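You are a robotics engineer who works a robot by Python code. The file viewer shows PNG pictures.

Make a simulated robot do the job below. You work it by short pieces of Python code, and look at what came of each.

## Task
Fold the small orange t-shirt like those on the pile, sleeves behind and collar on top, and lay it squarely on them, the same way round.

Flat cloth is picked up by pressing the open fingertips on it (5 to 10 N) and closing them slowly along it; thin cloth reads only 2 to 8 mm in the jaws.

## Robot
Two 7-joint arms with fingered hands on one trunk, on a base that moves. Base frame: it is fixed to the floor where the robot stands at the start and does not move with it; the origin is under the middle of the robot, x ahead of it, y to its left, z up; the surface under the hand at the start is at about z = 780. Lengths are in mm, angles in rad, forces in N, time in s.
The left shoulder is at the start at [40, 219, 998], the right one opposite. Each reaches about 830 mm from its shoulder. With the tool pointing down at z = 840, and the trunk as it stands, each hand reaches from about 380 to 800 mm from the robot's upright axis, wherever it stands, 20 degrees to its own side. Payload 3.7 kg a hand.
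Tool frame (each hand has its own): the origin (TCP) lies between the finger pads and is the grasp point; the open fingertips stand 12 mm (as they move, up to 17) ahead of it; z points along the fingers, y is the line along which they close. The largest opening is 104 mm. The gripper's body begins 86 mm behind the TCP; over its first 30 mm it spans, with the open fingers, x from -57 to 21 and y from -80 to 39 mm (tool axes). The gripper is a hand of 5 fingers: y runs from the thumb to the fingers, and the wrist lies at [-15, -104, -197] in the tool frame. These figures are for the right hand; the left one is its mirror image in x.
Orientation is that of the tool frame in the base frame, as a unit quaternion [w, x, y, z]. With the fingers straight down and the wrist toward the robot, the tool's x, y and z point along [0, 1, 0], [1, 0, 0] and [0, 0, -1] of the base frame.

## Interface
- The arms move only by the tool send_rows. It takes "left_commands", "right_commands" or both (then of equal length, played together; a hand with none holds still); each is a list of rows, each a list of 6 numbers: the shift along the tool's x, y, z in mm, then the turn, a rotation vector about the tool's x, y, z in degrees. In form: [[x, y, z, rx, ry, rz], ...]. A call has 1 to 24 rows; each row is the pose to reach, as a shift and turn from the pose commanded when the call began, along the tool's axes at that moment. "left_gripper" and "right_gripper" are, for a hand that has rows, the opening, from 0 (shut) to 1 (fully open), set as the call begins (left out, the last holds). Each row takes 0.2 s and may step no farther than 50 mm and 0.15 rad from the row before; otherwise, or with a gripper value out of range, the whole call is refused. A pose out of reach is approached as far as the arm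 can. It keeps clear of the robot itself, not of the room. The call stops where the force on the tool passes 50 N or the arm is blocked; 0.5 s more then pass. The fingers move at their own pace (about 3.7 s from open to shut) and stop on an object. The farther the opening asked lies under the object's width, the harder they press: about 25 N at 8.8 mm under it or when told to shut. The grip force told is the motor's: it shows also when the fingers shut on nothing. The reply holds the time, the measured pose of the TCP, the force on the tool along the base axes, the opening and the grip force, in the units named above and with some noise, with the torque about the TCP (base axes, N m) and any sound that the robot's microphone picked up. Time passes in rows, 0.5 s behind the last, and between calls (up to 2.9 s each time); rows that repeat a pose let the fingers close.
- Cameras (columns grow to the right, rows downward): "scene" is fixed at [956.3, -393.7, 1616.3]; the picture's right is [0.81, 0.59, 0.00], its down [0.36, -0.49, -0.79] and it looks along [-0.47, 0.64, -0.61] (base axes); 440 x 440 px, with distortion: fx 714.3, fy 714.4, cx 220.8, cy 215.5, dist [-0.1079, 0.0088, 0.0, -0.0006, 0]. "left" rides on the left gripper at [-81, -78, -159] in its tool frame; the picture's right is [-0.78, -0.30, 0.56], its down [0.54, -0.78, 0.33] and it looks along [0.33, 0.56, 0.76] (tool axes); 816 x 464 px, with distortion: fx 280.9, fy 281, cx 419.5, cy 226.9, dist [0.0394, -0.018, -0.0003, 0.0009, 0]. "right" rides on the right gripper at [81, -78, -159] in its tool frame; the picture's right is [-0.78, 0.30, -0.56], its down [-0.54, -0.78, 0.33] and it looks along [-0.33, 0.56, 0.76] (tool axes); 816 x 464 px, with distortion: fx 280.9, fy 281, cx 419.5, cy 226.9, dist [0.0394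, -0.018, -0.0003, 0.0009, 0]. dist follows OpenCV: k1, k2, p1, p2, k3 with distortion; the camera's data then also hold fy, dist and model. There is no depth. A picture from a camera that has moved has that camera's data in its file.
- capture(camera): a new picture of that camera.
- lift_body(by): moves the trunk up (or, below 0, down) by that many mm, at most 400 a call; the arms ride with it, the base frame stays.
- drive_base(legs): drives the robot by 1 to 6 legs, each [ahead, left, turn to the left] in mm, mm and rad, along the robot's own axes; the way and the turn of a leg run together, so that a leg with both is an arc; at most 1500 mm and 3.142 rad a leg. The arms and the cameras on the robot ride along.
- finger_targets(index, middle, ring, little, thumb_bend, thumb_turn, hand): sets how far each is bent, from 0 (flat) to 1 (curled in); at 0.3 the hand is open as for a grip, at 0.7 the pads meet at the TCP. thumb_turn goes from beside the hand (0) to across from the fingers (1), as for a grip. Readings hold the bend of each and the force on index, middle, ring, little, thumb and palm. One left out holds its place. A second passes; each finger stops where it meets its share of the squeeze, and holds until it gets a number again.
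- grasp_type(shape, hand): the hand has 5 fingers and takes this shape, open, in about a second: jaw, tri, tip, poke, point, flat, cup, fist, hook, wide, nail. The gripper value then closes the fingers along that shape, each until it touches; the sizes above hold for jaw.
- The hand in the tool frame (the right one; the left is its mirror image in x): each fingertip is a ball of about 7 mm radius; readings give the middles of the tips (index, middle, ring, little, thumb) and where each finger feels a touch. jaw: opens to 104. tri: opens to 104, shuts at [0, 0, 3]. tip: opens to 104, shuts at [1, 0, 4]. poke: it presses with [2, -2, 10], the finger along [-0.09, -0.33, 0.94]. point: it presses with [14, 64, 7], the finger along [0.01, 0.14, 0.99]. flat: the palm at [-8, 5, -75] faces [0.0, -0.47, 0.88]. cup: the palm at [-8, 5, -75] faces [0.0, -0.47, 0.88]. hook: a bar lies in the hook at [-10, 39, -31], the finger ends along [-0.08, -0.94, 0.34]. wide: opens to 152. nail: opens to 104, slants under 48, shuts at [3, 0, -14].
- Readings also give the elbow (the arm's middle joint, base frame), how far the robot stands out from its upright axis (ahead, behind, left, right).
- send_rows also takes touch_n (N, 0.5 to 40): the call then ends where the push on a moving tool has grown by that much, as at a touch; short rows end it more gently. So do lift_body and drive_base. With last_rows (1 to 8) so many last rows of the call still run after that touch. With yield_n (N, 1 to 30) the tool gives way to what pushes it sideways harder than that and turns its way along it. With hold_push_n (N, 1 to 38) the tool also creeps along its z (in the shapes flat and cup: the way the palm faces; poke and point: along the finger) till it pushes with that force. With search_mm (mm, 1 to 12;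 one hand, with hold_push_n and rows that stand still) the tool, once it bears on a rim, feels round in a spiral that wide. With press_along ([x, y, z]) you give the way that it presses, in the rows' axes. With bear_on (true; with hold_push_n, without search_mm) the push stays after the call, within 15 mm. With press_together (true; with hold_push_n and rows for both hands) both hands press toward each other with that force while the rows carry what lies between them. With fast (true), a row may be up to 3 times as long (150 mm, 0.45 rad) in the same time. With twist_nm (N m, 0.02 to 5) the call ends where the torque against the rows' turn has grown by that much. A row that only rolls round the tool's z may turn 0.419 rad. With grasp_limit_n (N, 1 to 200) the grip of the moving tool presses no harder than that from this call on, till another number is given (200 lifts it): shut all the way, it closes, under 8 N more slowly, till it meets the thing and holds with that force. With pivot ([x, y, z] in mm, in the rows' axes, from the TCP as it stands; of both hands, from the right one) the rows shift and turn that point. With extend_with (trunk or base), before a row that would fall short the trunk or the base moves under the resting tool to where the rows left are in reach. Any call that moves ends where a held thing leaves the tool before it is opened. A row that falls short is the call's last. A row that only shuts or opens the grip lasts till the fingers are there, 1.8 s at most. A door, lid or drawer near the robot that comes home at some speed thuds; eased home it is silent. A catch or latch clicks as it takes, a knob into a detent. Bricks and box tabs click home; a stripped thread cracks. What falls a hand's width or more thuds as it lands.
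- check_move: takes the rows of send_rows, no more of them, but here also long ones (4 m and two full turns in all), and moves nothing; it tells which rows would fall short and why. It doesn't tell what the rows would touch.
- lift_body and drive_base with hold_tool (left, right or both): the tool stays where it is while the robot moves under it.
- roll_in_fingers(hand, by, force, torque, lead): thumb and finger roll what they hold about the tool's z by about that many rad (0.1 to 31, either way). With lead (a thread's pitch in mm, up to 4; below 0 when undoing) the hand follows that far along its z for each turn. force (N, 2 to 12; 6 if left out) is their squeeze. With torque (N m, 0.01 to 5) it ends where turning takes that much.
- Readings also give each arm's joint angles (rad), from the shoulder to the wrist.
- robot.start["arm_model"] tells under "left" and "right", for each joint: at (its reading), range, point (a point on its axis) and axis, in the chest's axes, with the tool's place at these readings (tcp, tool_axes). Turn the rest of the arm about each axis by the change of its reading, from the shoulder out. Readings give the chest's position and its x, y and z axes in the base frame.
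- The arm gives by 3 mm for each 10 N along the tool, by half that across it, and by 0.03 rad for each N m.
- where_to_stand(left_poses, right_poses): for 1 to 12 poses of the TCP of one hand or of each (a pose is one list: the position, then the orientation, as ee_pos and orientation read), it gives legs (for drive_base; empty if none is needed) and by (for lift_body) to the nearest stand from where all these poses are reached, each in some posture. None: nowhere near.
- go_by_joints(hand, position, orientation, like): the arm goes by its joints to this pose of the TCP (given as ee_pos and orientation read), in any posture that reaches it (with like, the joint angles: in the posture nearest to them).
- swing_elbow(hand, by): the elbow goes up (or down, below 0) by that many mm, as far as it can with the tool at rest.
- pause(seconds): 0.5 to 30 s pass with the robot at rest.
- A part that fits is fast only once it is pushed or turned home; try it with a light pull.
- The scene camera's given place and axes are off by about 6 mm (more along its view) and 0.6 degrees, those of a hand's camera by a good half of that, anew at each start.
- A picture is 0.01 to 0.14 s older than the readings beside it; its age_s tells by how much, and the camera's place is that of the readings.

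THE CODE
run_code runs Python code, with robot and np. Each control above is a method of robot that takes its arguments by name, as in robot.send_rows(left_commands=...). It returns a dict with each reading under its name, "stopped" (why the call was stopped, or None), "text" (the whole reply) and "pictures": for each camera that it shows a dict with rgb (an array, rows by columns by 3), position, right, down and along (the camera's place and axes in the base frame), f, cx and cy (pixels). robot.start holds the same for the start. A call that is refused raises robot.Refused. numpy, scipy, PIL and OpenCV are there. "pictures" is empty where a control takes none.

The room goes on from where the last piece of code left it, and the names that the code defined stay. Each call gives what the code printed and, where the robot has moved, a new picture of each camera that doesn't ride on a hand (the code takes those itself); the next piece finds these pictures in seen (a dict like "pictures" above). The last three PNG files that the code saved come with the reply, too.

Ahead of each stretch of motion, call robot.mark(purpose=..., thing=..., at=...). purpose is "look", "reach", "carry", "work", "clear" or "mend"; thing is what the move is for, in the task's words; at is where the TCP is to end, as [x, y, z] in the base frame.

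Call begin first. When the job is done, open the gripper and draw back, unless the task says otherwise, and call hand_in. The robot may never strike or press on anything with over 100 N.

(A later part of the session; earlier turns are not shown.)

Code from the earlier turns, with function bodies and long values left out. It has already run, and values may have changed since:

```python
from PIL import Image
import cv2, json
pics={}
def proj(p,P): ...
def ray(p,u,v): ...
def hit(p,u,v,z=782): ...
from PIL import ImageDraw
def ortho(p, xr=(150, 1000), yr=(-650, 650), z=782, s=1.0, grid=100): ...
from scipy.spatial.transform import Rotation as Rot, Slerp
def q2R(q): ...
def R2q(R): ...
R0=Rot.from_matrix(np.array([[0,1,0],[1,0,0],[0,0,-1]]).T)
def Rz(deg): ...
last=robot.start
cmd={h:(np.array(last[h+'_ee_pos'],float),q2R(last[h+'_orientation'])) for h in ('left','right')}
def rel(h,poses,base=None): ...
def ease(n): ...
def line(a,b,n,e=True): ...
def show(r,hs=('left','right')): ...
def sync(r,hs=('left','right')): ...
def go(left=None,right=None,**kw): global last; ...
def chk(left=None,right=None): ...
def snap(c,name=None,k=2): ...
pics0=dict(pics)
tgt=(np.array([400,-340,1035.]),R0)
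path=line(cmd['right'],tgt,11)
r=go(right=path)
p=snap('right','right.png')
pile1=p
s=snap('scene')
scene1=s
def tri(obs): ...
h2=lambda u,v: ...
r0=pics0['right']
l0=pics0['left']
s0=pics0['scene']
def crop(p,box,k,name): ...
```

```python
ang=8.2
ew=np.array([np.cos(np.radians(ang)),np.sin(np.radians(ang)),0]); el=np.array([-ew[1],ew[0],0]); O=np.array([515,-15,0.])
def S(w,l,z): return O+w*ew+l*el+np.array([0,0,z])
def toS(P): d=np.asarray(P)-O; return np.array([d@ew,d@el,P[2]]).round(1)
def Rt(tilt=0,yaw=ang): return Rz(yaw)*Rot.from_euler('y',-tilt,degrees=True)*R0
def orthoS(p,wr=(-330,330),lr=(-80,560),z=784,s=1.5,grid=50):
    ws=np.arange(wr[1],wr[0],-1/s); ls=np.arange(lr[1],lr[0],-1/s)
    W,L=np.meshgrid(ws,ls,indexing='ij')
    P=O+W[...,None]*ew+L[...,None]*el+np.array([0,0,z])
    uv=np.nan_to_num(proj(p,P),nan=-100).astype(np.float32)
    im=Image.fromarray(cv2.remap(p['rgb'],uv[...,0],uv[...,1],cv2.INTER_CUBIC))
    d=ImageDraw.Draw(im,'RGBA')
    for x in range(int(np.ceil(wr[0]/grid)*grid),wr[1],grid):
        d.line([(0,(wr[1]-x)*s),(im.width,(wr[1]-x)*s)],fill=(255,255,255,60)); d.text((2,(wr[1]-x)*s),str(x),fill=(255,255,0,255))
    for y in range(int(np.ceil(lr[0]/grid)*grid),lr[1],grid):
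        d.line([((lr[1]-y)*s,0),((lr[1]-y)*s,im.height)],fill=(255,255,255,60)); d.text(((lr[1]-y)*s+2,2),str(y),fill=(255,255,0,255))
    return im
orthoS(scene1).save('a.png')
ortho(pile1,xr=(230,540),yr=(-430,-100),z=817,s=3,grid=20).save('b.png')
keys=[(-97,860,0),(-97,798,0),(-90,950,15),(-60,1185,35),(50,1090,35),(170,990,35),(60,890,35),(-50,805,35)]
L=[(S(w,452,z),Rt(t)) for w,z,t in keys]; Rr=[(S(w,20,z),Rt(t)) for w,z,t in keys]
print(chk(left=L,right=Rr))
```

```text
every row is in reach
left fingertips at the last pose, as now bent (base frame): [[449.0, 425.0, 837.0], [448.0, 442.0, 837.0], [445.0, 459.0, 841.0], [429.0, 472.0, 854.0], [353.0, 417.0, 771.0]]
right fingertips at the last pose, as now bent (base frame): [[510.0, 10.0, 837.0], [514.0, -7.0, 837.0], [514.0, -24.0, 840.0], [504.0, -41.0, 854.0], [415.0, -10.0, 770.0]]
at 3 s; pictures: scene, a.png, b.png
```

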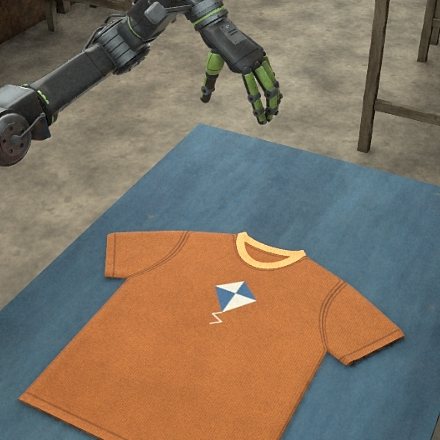

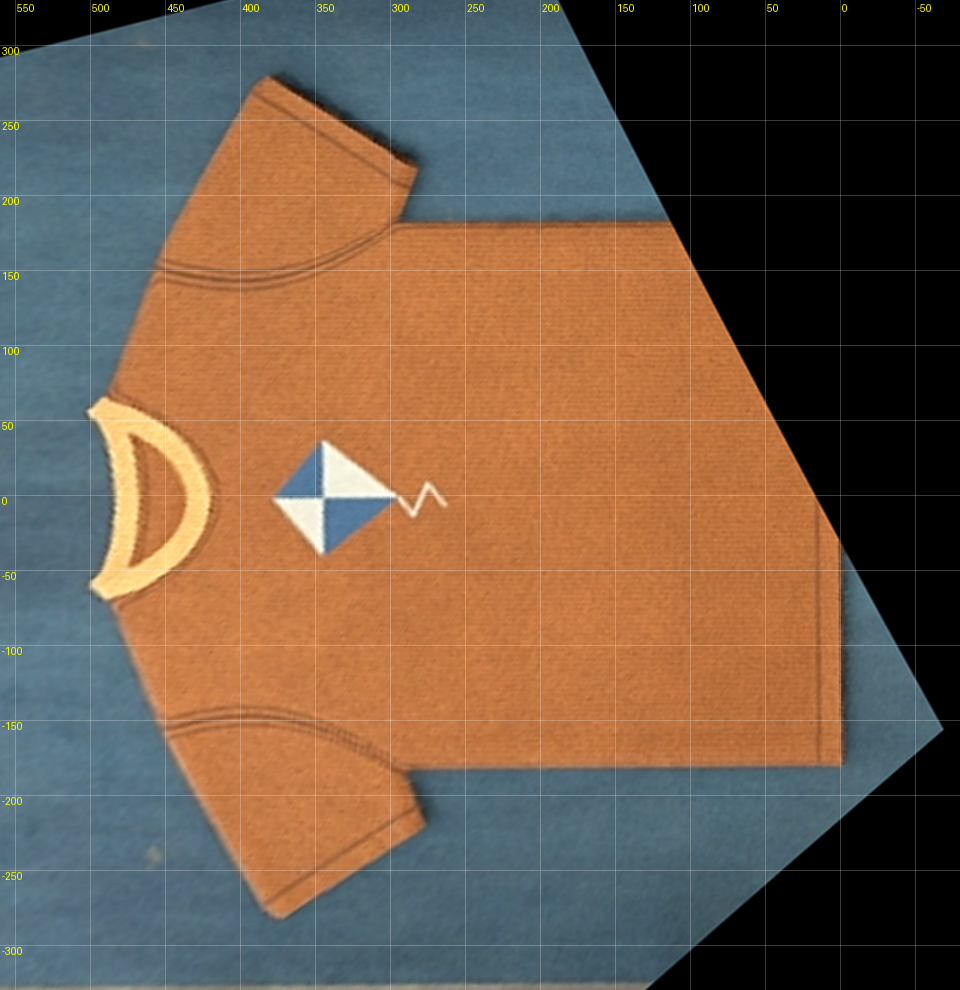

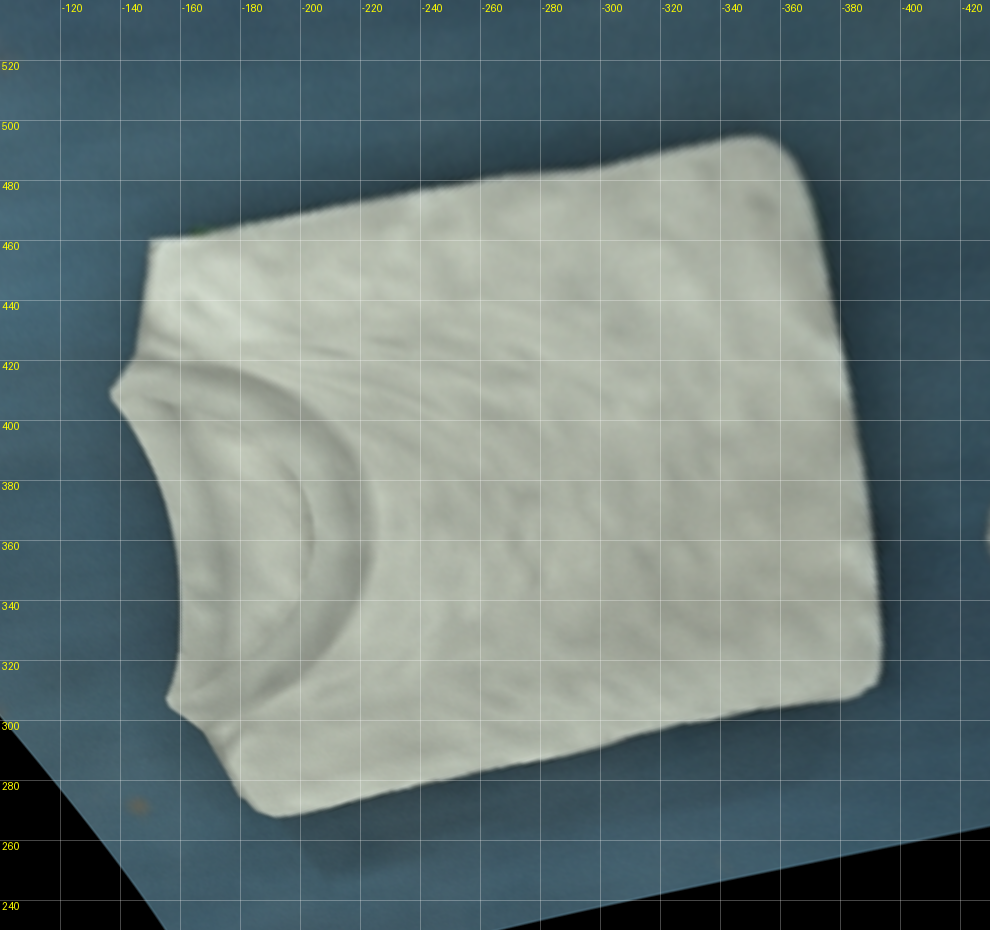

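```python
def bez(a,ctrl,b,n,e=True):
    ts=ease(n) if e else np.arange(1,n+1)/n
    pts=[np.asarray(a[0],float)]+[np.asarray(c,float) for c in ctrl]+[np.asarray(b[0],float)]
    def B(t):
        q=list(pts)
        while len(q)>1: q=[q[i]*(1-t)+q[i+1]*t for i in range(len(q)-1)]
        return q[0]
    tt=np.linspace(0,1,400); PP=np.array([B(t) for t in tt]); s=np.r_[0,np.cumsum(np.linalg.norm(np.diff(PP,axis=0),axis=1))]; s/=max(s[-1],1e-9)
    sl=Slerp([0,1],Rot.concatenate([a[1],b[1]]))
    return [(B(np.interp(t,s,tt)) if s[-1]>0 else pts[0],sl(min(1,t))) for t in ts]
gL=S(-97,452,835); gR=S(-97,20,835)
pl=bez(cmd['left'],[gL+[0,0,90]],(gL,Rt(0)),14); pr=bez(cmd['right'],[gR+[0,-20,140]],(gR,Rt(0)),14)
robot.mark(purpose="reach",thing="the orange t-shirt, at shoulder and hem",at=list(map(float,S(-97,20,797))))
r=go(left=pl,right=pr,left_gripper=0.5,right_gripper=0.5); show(r)
print(r['left_fingertips'],r['right_fingertips'])
a=snap('left','left.png'); b=snap('right','right.png')
A=orthoS(a,wr=(-230,70),lr=(300,560),s=2.5,grid=20); B=orthoS(b,wr=(-230,70),lr=(-60,200),s=2.5,grid=20)
im=Image.new('RGB',(A.width+B.width,A.height)); im.paste(A,(0,0)); im.paste(B,(A.width,0)); im.save('a.png')
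```

```text
t 6.8 stopped: None
left [353.7, 417.8, 836.9] [-0.001, 0.655, 0.755, 0.0] F [-0.1, 0.0, -0.1] gap 51.5 gf 0.1 ff [0.0, 0.0, 0.0, 0.0, 0.0, 0.1] elbow [42.0, 497.1, 843.0]
right [415.2, -9.9, 836.0] [0.002, 0.655, 0.756, 0.002] F [-0.8, -0.1, 0.9] gap 51.1 gf 0.1 ff [0.0, 0.0, 0.1, 0.1, 0.0, 0.0] elbow [335.2, -333.9, 1026.9]
[[-6.0, 33.2, 3.8], [11.3, 32.9, 4.4], [26.8, 34.3, 0.0], [42.7, 35.9, -11.7], [-0.1, -33.7, 2.4]] [[5.0, 33.2, 4.3], [-11.6, 33.0, 3.3], [-26.8, 34.1, -0.2], [-43.0, 35.4, -11.7], [-1.4, -33.8, 2.9]]
at 7 s; pictures: scene, left.png, right.png, a.png
```

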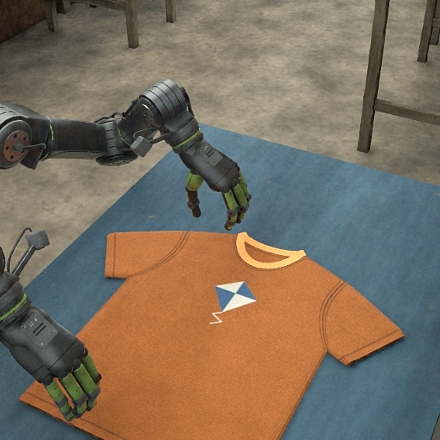

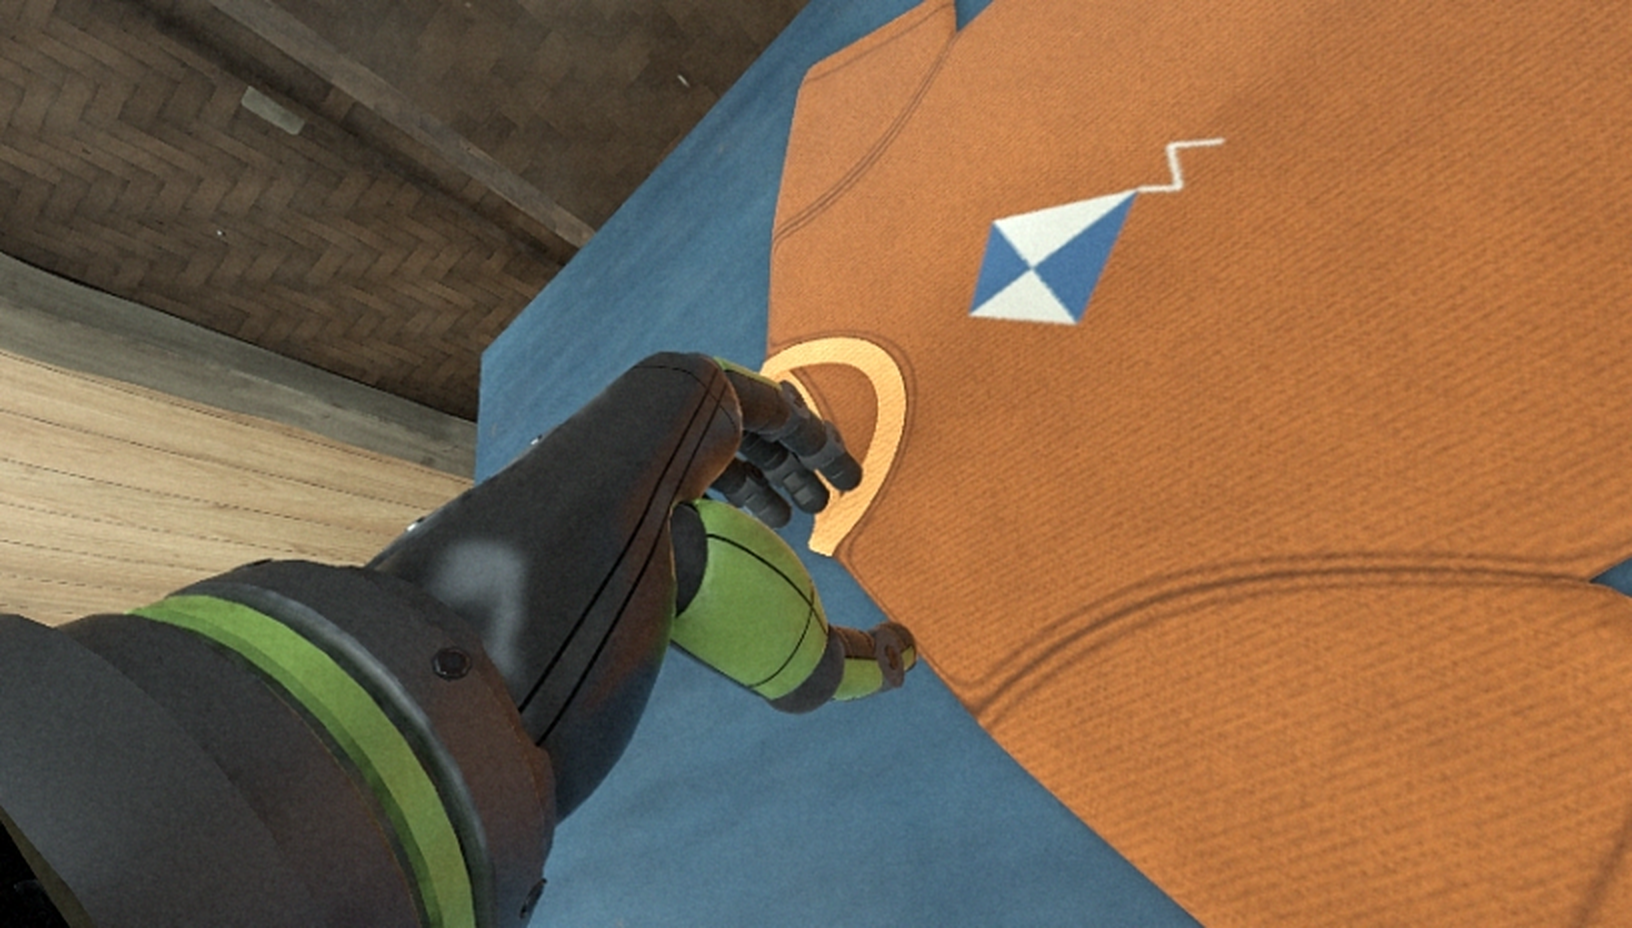

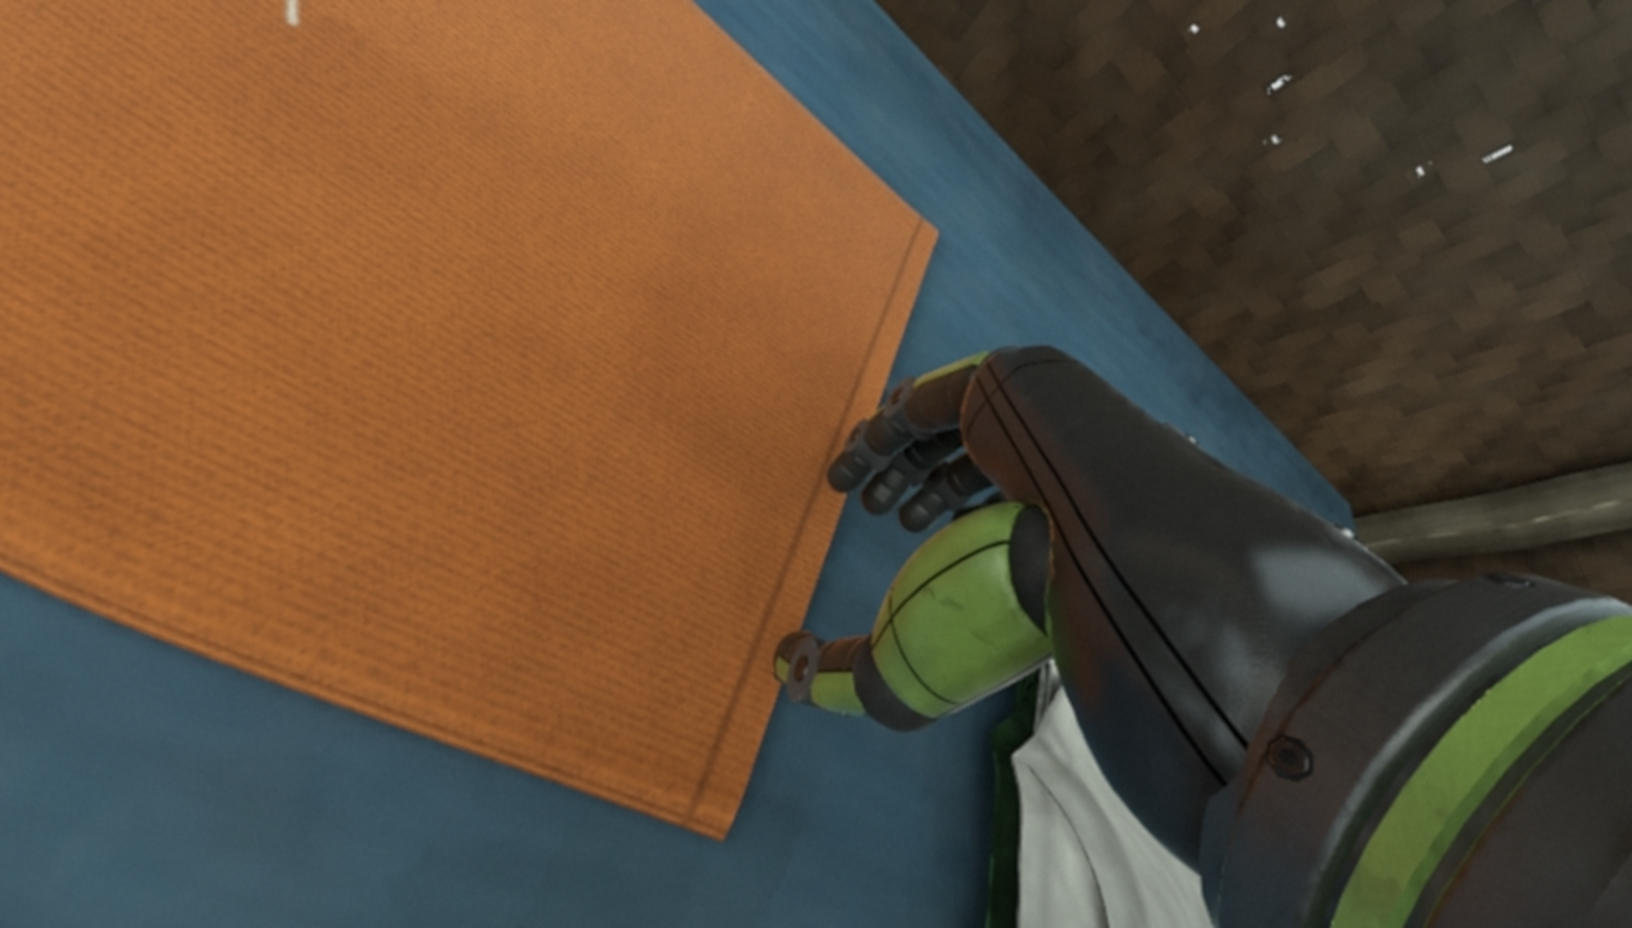

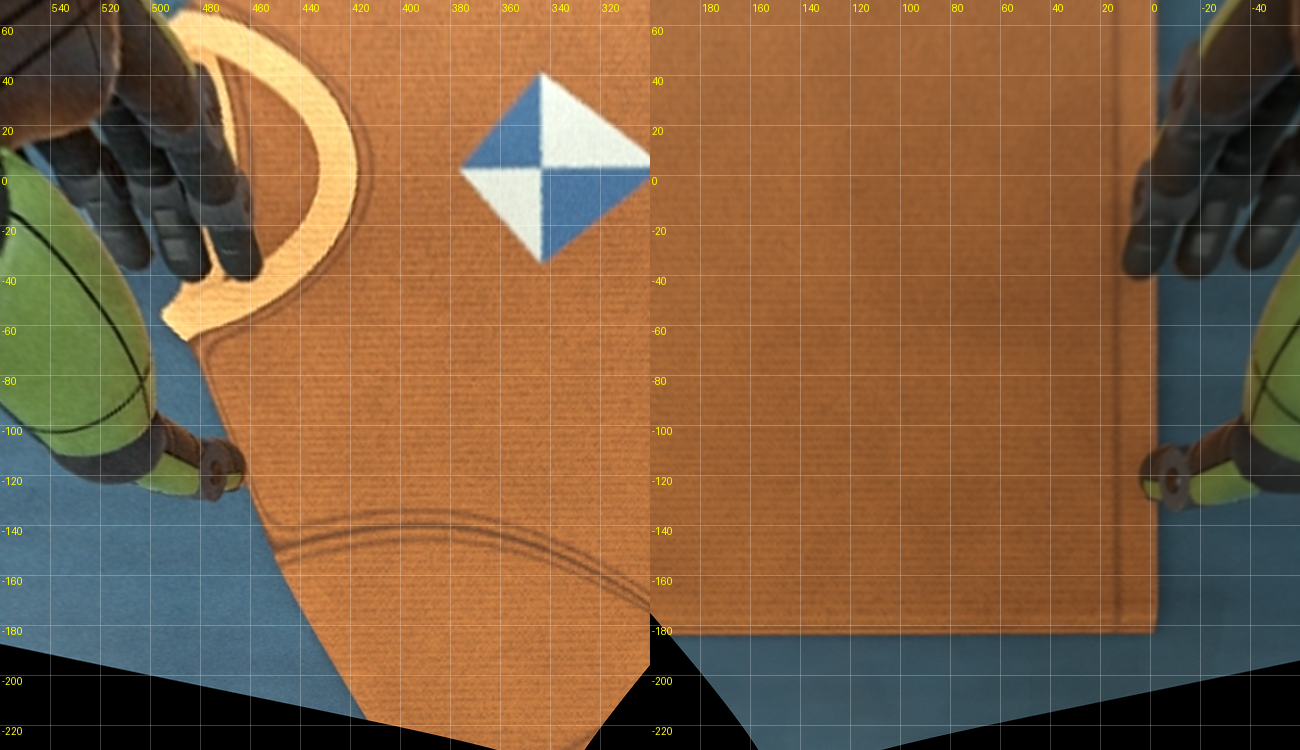

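```python
gL=S(-93,446,801); gR=S(-96,19,801)
r=go(left=line(cmd['left'],(gL,Rt(0)),4),right=line(cmd['right'],(gR,Rt(0)),4)); show(r)
r=go(left=[cmd['left']]*6,right=[cmd['right']]*6,hold_push_n=7); show(r); print(r['text'])
```

```text
t 8.1 stopped: None
left [358.1, 412.0, 802.5] [-0.001, 0.655, 0.755, -0.001] F [0.2, 0.2, -0.1] gap 51.5 gf 0.1 ff [0.0, 0.0, 0.0, 0.0, 0.0, 0.0] elbow [30.9, 486.1, 825.0]
right [416.5, -11.1, 801.8] [0.002, 0.655, 0.756, 0.002] F [-0.5, -0.1, 0.9] gap 51.1 gf 0.1 ff [0.1, 0.1, 0.0, 0.0, 0.0, 0.1] elbow [335.8, -335.0, 1006.9]
t 9.7 stopped: None
left [358.0, 412.0, 795.0] [0.002, 0.655, 0.755, 0.003] F [0.0, 0.7, 6.8] gap 51.8 gf 0.1 ff [0.0, 0.0, 0.1, 0.0, 0.1, 0.1] elbow [26.0, 481.8, 819.0]
right [416.4, -10.7, 795.9] [0.003, 0.655, 0.756, 0.005] F [0.5, 0.5, 7.5] gap 51.8 gf 0.1 ff [0.0, 0.0, 0.0, 0.0, 0.1, 0.0] elbow [335.8, -335.1, 1003.0]
clock: 9.7
left_ee_pos: [358.0, 412.0, 795.0]
left_orientation: [0.002, 0.655, 0.755, 0.003]
left_contact_force: [0.0, 0.7, 6.8]
left_mean force: [0.09, 0.48, 3.29]
left_wrist_torque: [0.03, -0.15, 0.0]
left_finger_gap: 51.8
left_gripper_force: 0.1
left_shape: jaw
left_bend: [0.5, 0.5, 0.5, 0.5, 0.5, 1.0]
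left_finger forces: [0.0, 0.0, 0.1, 0.0, 0.1, 0.1]
left_fingertips: [[-6.0, 33.2, 3.8], [11.3, 32.9, 4.4], [26.8, 34.3, 0.0], [42.7, 35.9, -11.7], [-0.1, -33.7, 2.4]]
left_joint angles: [-0.171, 0.941, 0.581, 2.304, 0.958, -1.639, 0.41]
left_elbow: [26.0, 481.8, 819.0]
right_ee_pos: [416.4, -10.7, 795.9]
right_orientation: [0.003, 0.655, 0.756, 0.005]
right_contact_force: [0.5, 0.5, 7.5]
right_mean force: [0.31, 0.33, 3.85]
right_wrist_torque: [-0.06, 0.03, 0.03]
right_finger_gap: 51.8
right_gripper_force: 0.1
right_shape: jaw
right_bend: [0.5, 0.5, 0.5, 0.5, 0.5, 1.0]
right_finger forces: [0.0, 0.0, 0.0, 0.0, 0.1, 0.0]
right_fingertips: [[5.0, 33.2, 4.3], [-11.0, 32.9, 5.2], [-26.8, 34.1, -0.2], [-43.0, 35.4, -11.7], [-0.2, -34.0, 3.7]]
right_joint angles: [1.593, 0.435, -1.611, 2.152, -2.229, 1.541, -1.545]
right_elbow: [335.8, -335.1, 1003.0]
left joints allow a turn about the tool's z of: [3.665, -0.873]
right joints allow a turn about the tool's z of: [5.236, -1.047]
trunk travel left (down, up): [-234.0, 237.0]
robot x, y, heading: [-0.1, -3.6, -0.004]
stands out: [490.0, 430.0, 560.0, 390.0]
chest position: [-0.6, 1.1, 996.7]
chest axes: [[1.0, 0.0, 0.0006], [0.0, 1.0, -0.0011], [-0.0006, 0.0011, 1.0]]
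at 10 s; pictures: scene
```

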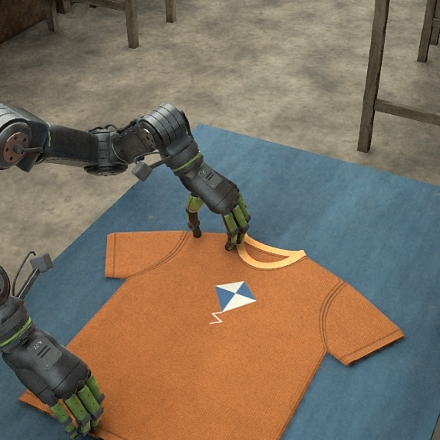

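```python
robot.mark(purpose="work",thing="pinch the orange t-shirt at shoulder and hem",at=list(map(float,cmd['right'][0])))
r=go(left=[cmd['left']]*11,right=[cmd['right']]*11,hold_push_n=7,left_gripper=0,right_gripper=0); show(r)
print(r['left_fingertips'],r['right_fingertips'])
a=snap('left','left.png'); b=snap('right','right.png')
```

```text
t 14.6 stopped: None
left [358.3, 411.8, 796.1] [0.001, 0.656, 0.755, 0.003] F [2.0, -1.0, 7.6] gap 0.0 gf 25.4 ff [0.0, 0.0, 0.0, 0.0, 0.0, 0.0] elbow [26.9, 482.9, 819.9]
right [416.2, -11.0, 796.7] [0.002, 0.655, 0.756, 0.005] F [-0.5, 0.7, 7.1] gap 0.0 gf 25.5 ff [0.0, 0.0, 0.1, 0.0, 0.0, 0.1] elbow [336.0, -334.9, 1003.8]
[[-7.1, 4.2, 4.7], [13.6, 4.1, 5.4], [27.4, -0.1, 0.8], [43.3, 0.6, -12.6], [-1.1, -10.9, 4.2]] [[5.5, 4.3, 3.7], [-10.6, 5.1, 4.1], [-27.6, -0.5, 1.6], [-43.3, 0.9, -13.7], [0.3, -11.0, 3.5]]
at 15 s; pictures: scene, left.png, right.png
```

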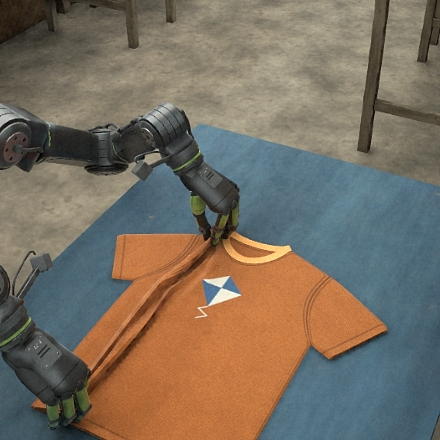

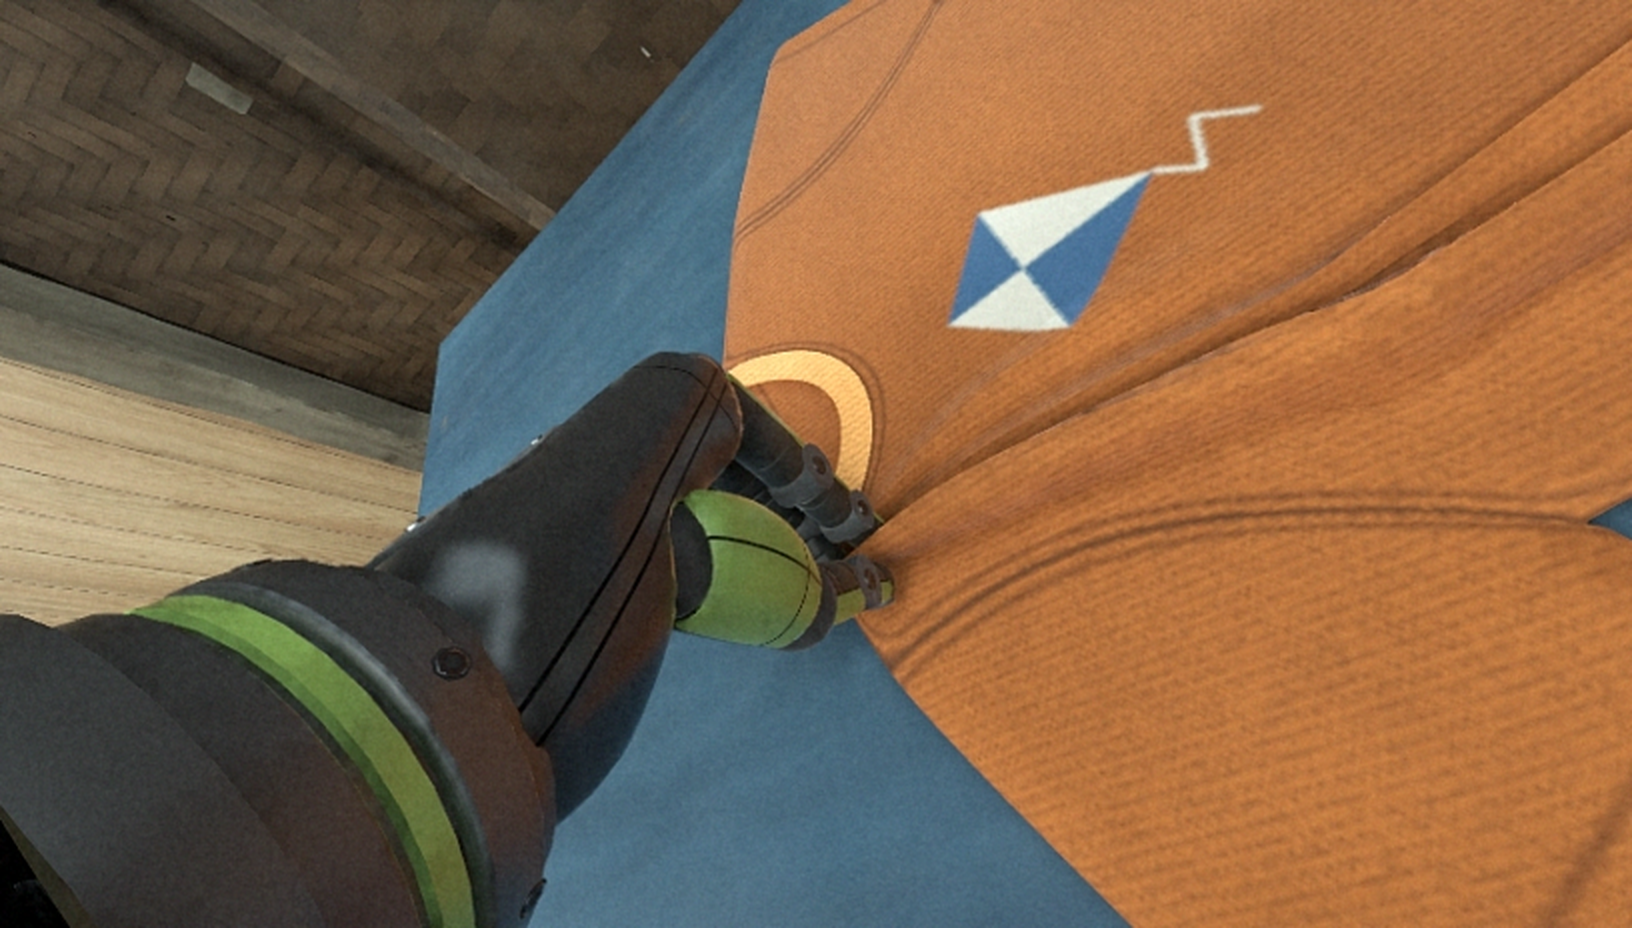

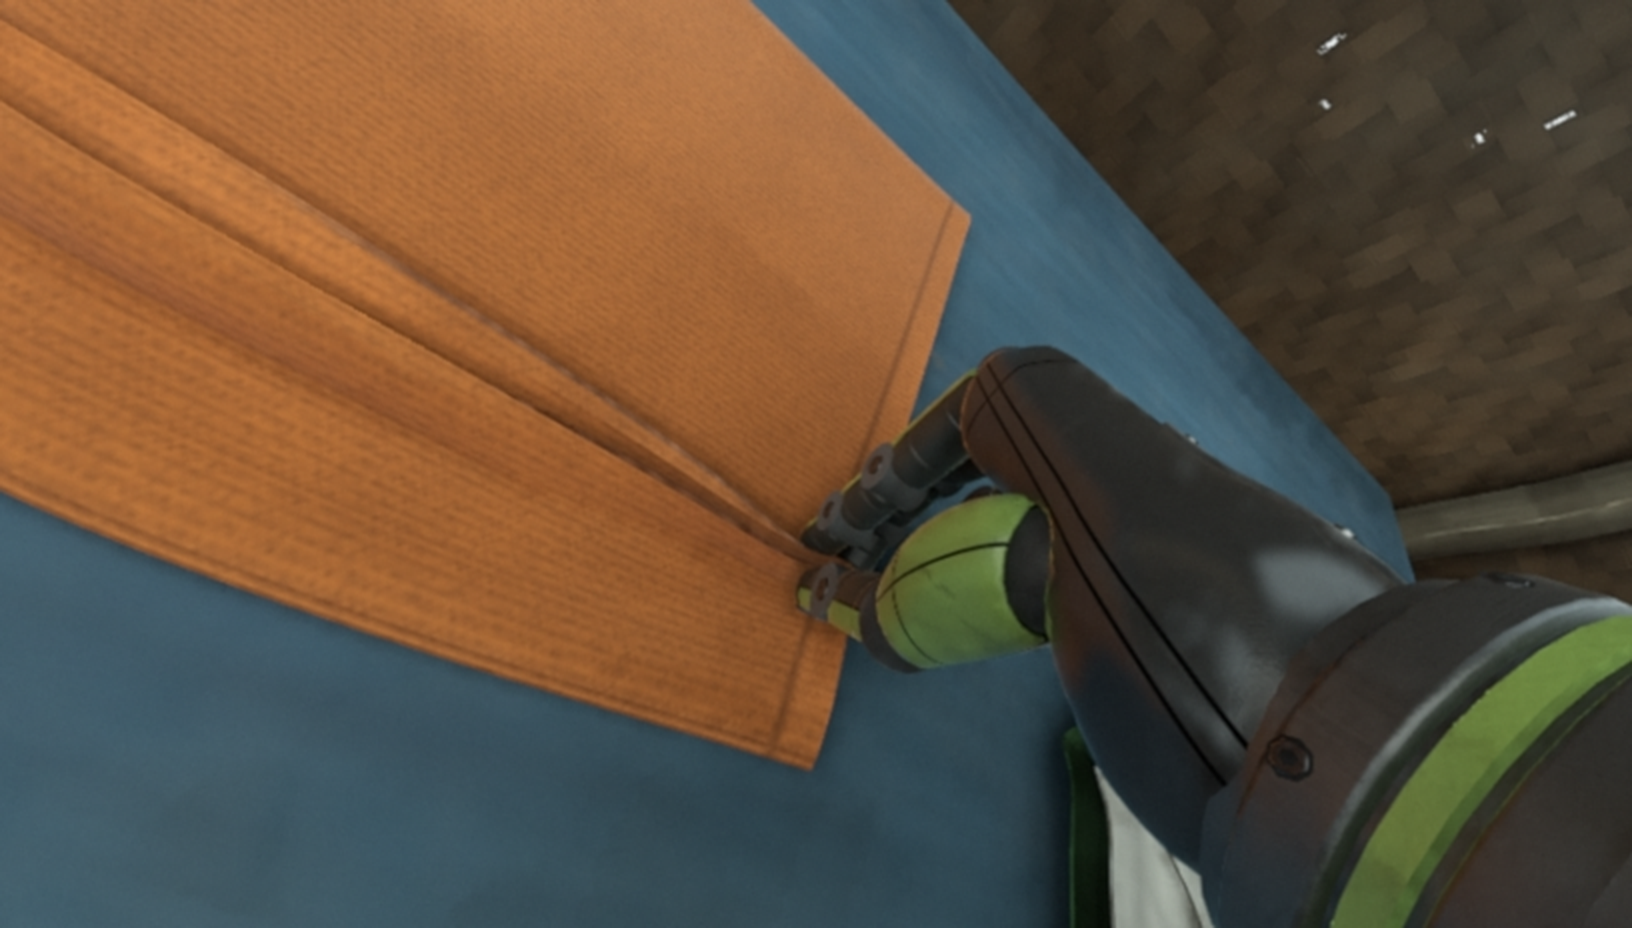

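```python
lL,lR=448,17
def pair(w,z,t,dl=0): return (S(w+1.5,lL+dl,z),Rt(t)),(S(w-1.5,lR-dl,z),Rt(t))
def pathWZ(ctrl,end,n,e=True):
    b=pair(*end); out=[]
    for i,h in enumerate(('left','right')):
        out.append(bez(cmd[h],[pair(w,z,0,end[3] if len(end)>3 else 0)[i][0] for w,z in ctrl],b[i],n,e))
    return out
robot.mark(purpose="work",thing="fold the orange t-shirt's sides behind",at=list(map(float,S(-50,lR,805))))
pl,pr=pathWZ([(-95,850)],(-85,920,12,1),8)
r=go(left=pl,right=pr); show(r)
a=snap('left','left.png'); b=snap('right','right.png'); s=snap('scene','scene.png')
```

```text
t 16.6 stopped: None
left [369.2, 418.0, 916.1] [0.067, 0.651, 0.752, 0.075] F [0.1, -1.2, -0.4] gap 0.0 gf 24.2 ff [0.0, 0.0, 0.0, 0.1, 0.0, 0.1] elbow [60.0, 509.1, 868.9]
right [428.3, -10.6, 916.8] [0.067, 0.652, 0.751, 0.075] F [-0.1, 1.1, 0.0] gap 0.0 gf 24.6 ff [0.1, 0.0, 0.0, 0.0, 0.0, 0.1] elbow [325.9, -336.8, 1069.0]
at 17 s; pictures: scene, left.png, right.png, scene.png
```

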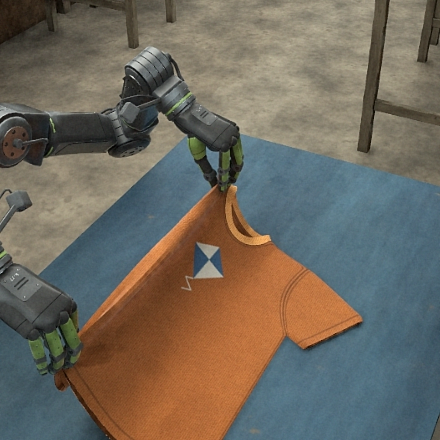

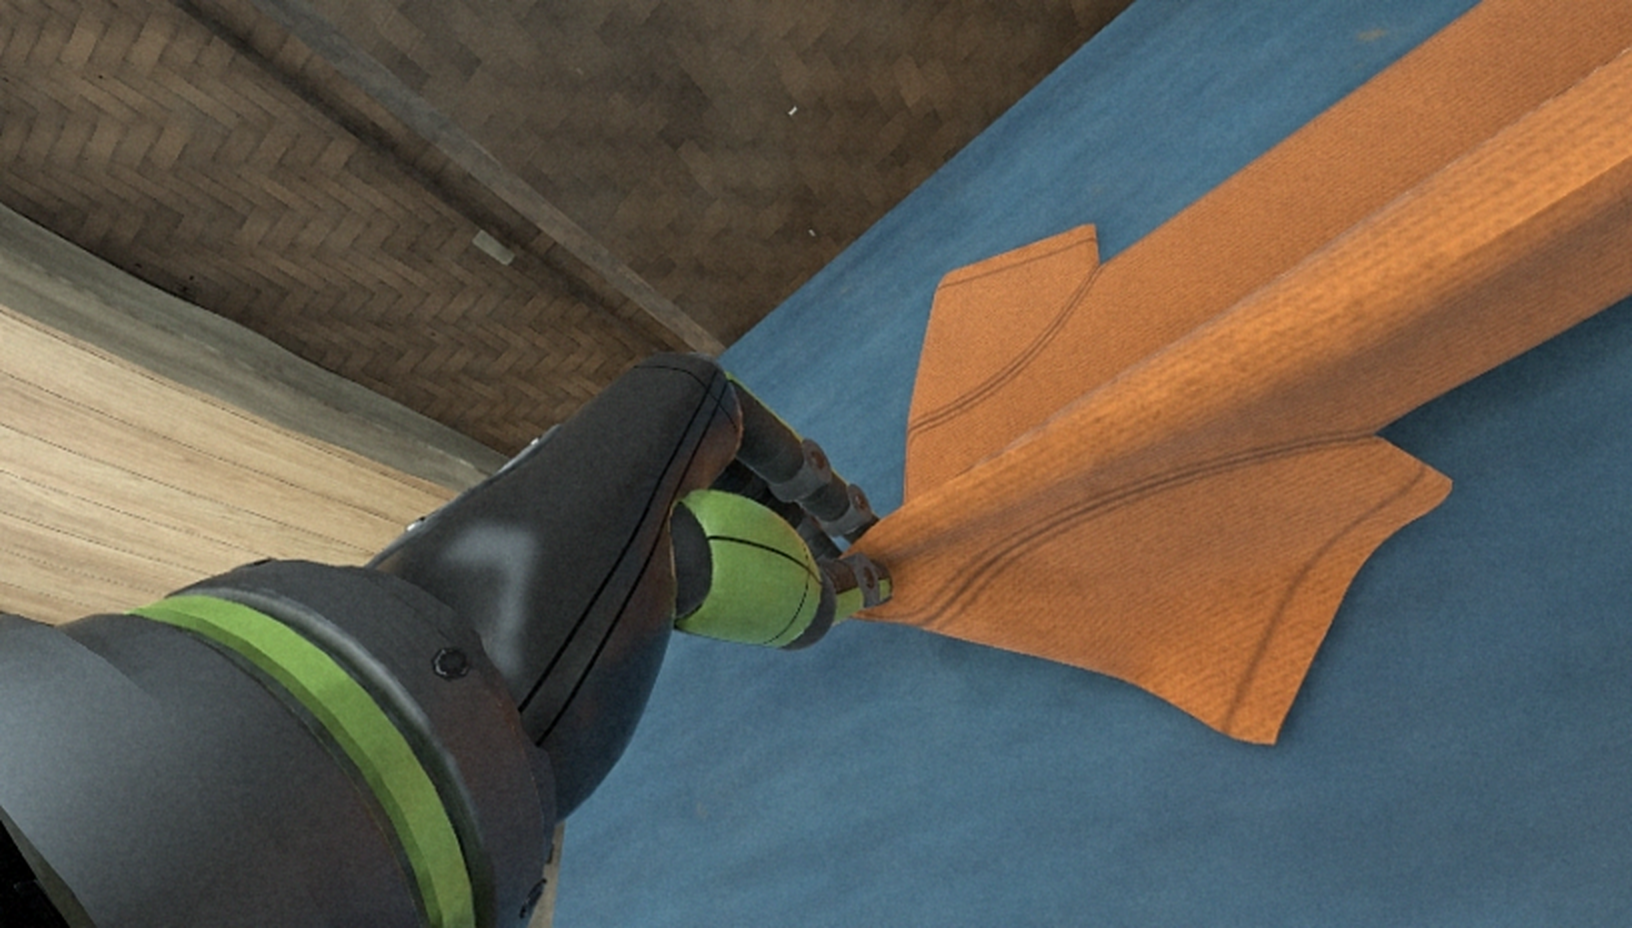

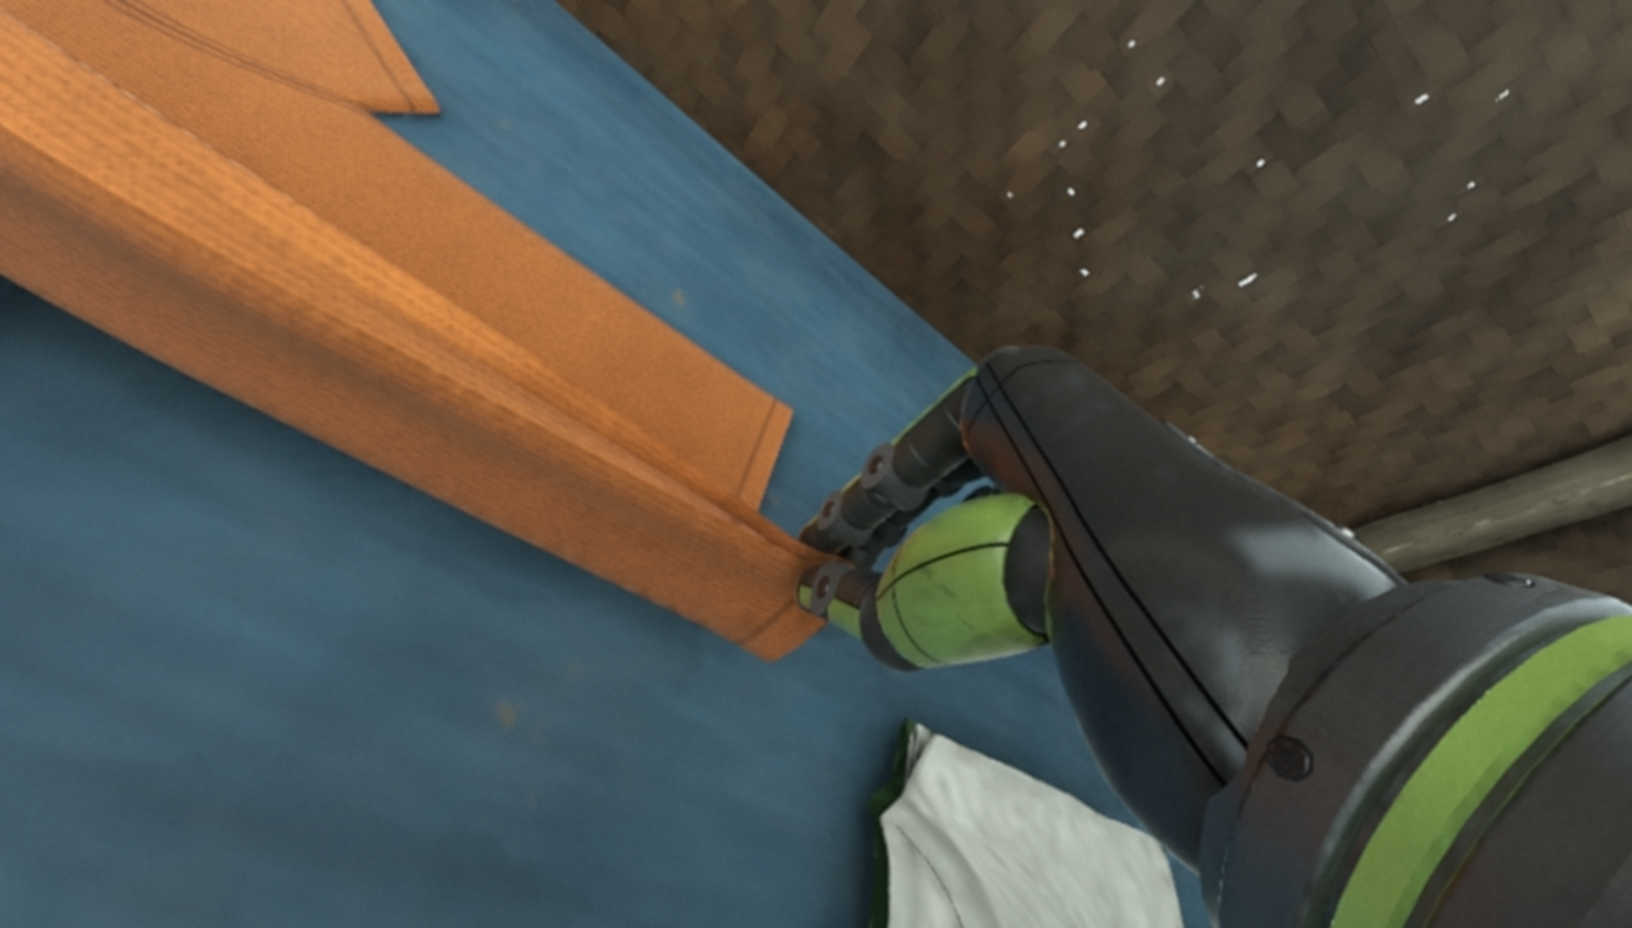

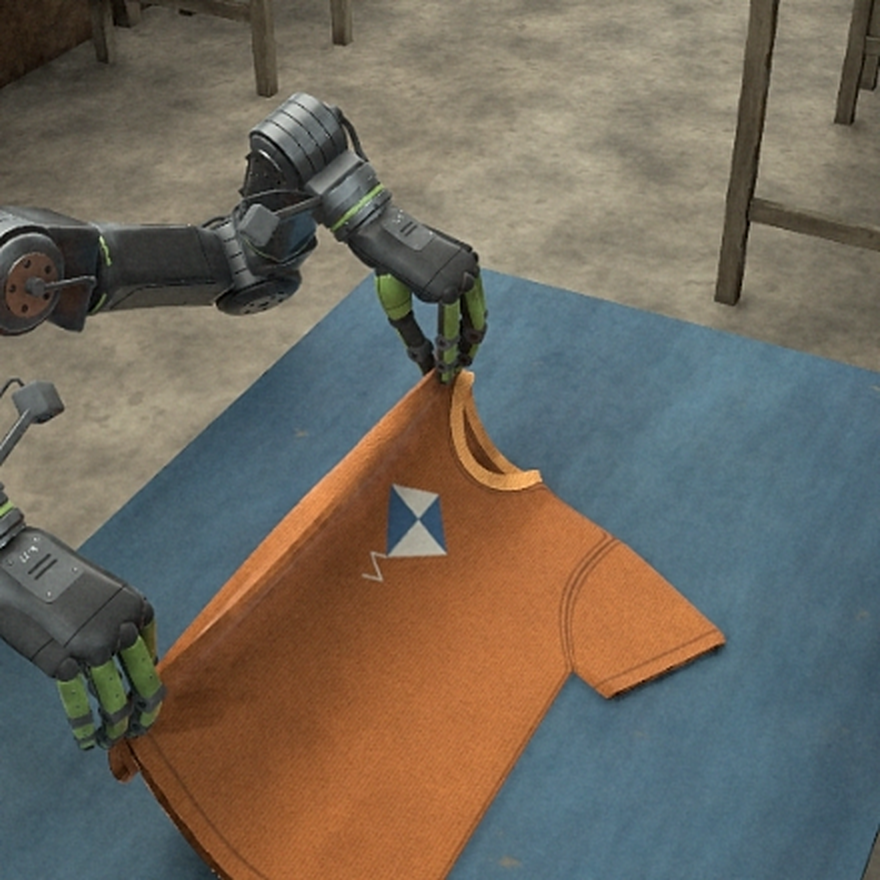

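```python
sync(r); print(toS(cmd['left'][0]),toS(cmd['right'][0]))
pl,pr=pathWZ([(-80,1060)],(-55,1180,35,0),13)
print(chk(left=pl,right=pr))
r=go(left=pl,right=pr); show(r)
a=snap('left','left.png'); b=snap('right','right.png'); s=snap('scene','scene.png')
```

```text
[-82.6 449.4 916.1] [-85.2  16.7 916.8]
every row is in reach
left fingertips at the last pose, as now bent (base frame): [[405.0, 415.0, 1178.0], [402.0, 435.0, 1178.0], [394.0, 447.0, 1179.0], [385.0, 462.0, 1191.0], [392.0, 420.0, 1171.0]]
right fingertips at the last pose, as now bent (base frame): [[462.0, 1.0, 1178.0], [465.0, -15.0, 1178.0], [461.0, -33.0, 1179.0], [457.0, -50.0, 1191.0], [450.0, -7.0, 1171.0]]
t 20.4 stopped: None
left [397.6, 420.6, 1180.0] [0.196, 0.625, 0.721, 0.228] F [0.0, -0.9, -1.0] gap 0.0 gf 24.9 ff [0.0, 0.0, 0.1, 0.1, 0.0, 0.0] elbow [33.9, 528.1, 1073.0]
right [456.3, -6.2, 1179.8] [0.197, 0.624, 0.721, 0.227] F [0.2, 0.5, 0.0] gap 0.0 gf 24.7 ff [0.0, 0.0, 0.0, 0.0, 0.0, 0.0] elbow [279.0, -324.9, 1177.0]
at 23 s; pictures: scene, left.png, right.png, scene.png
```

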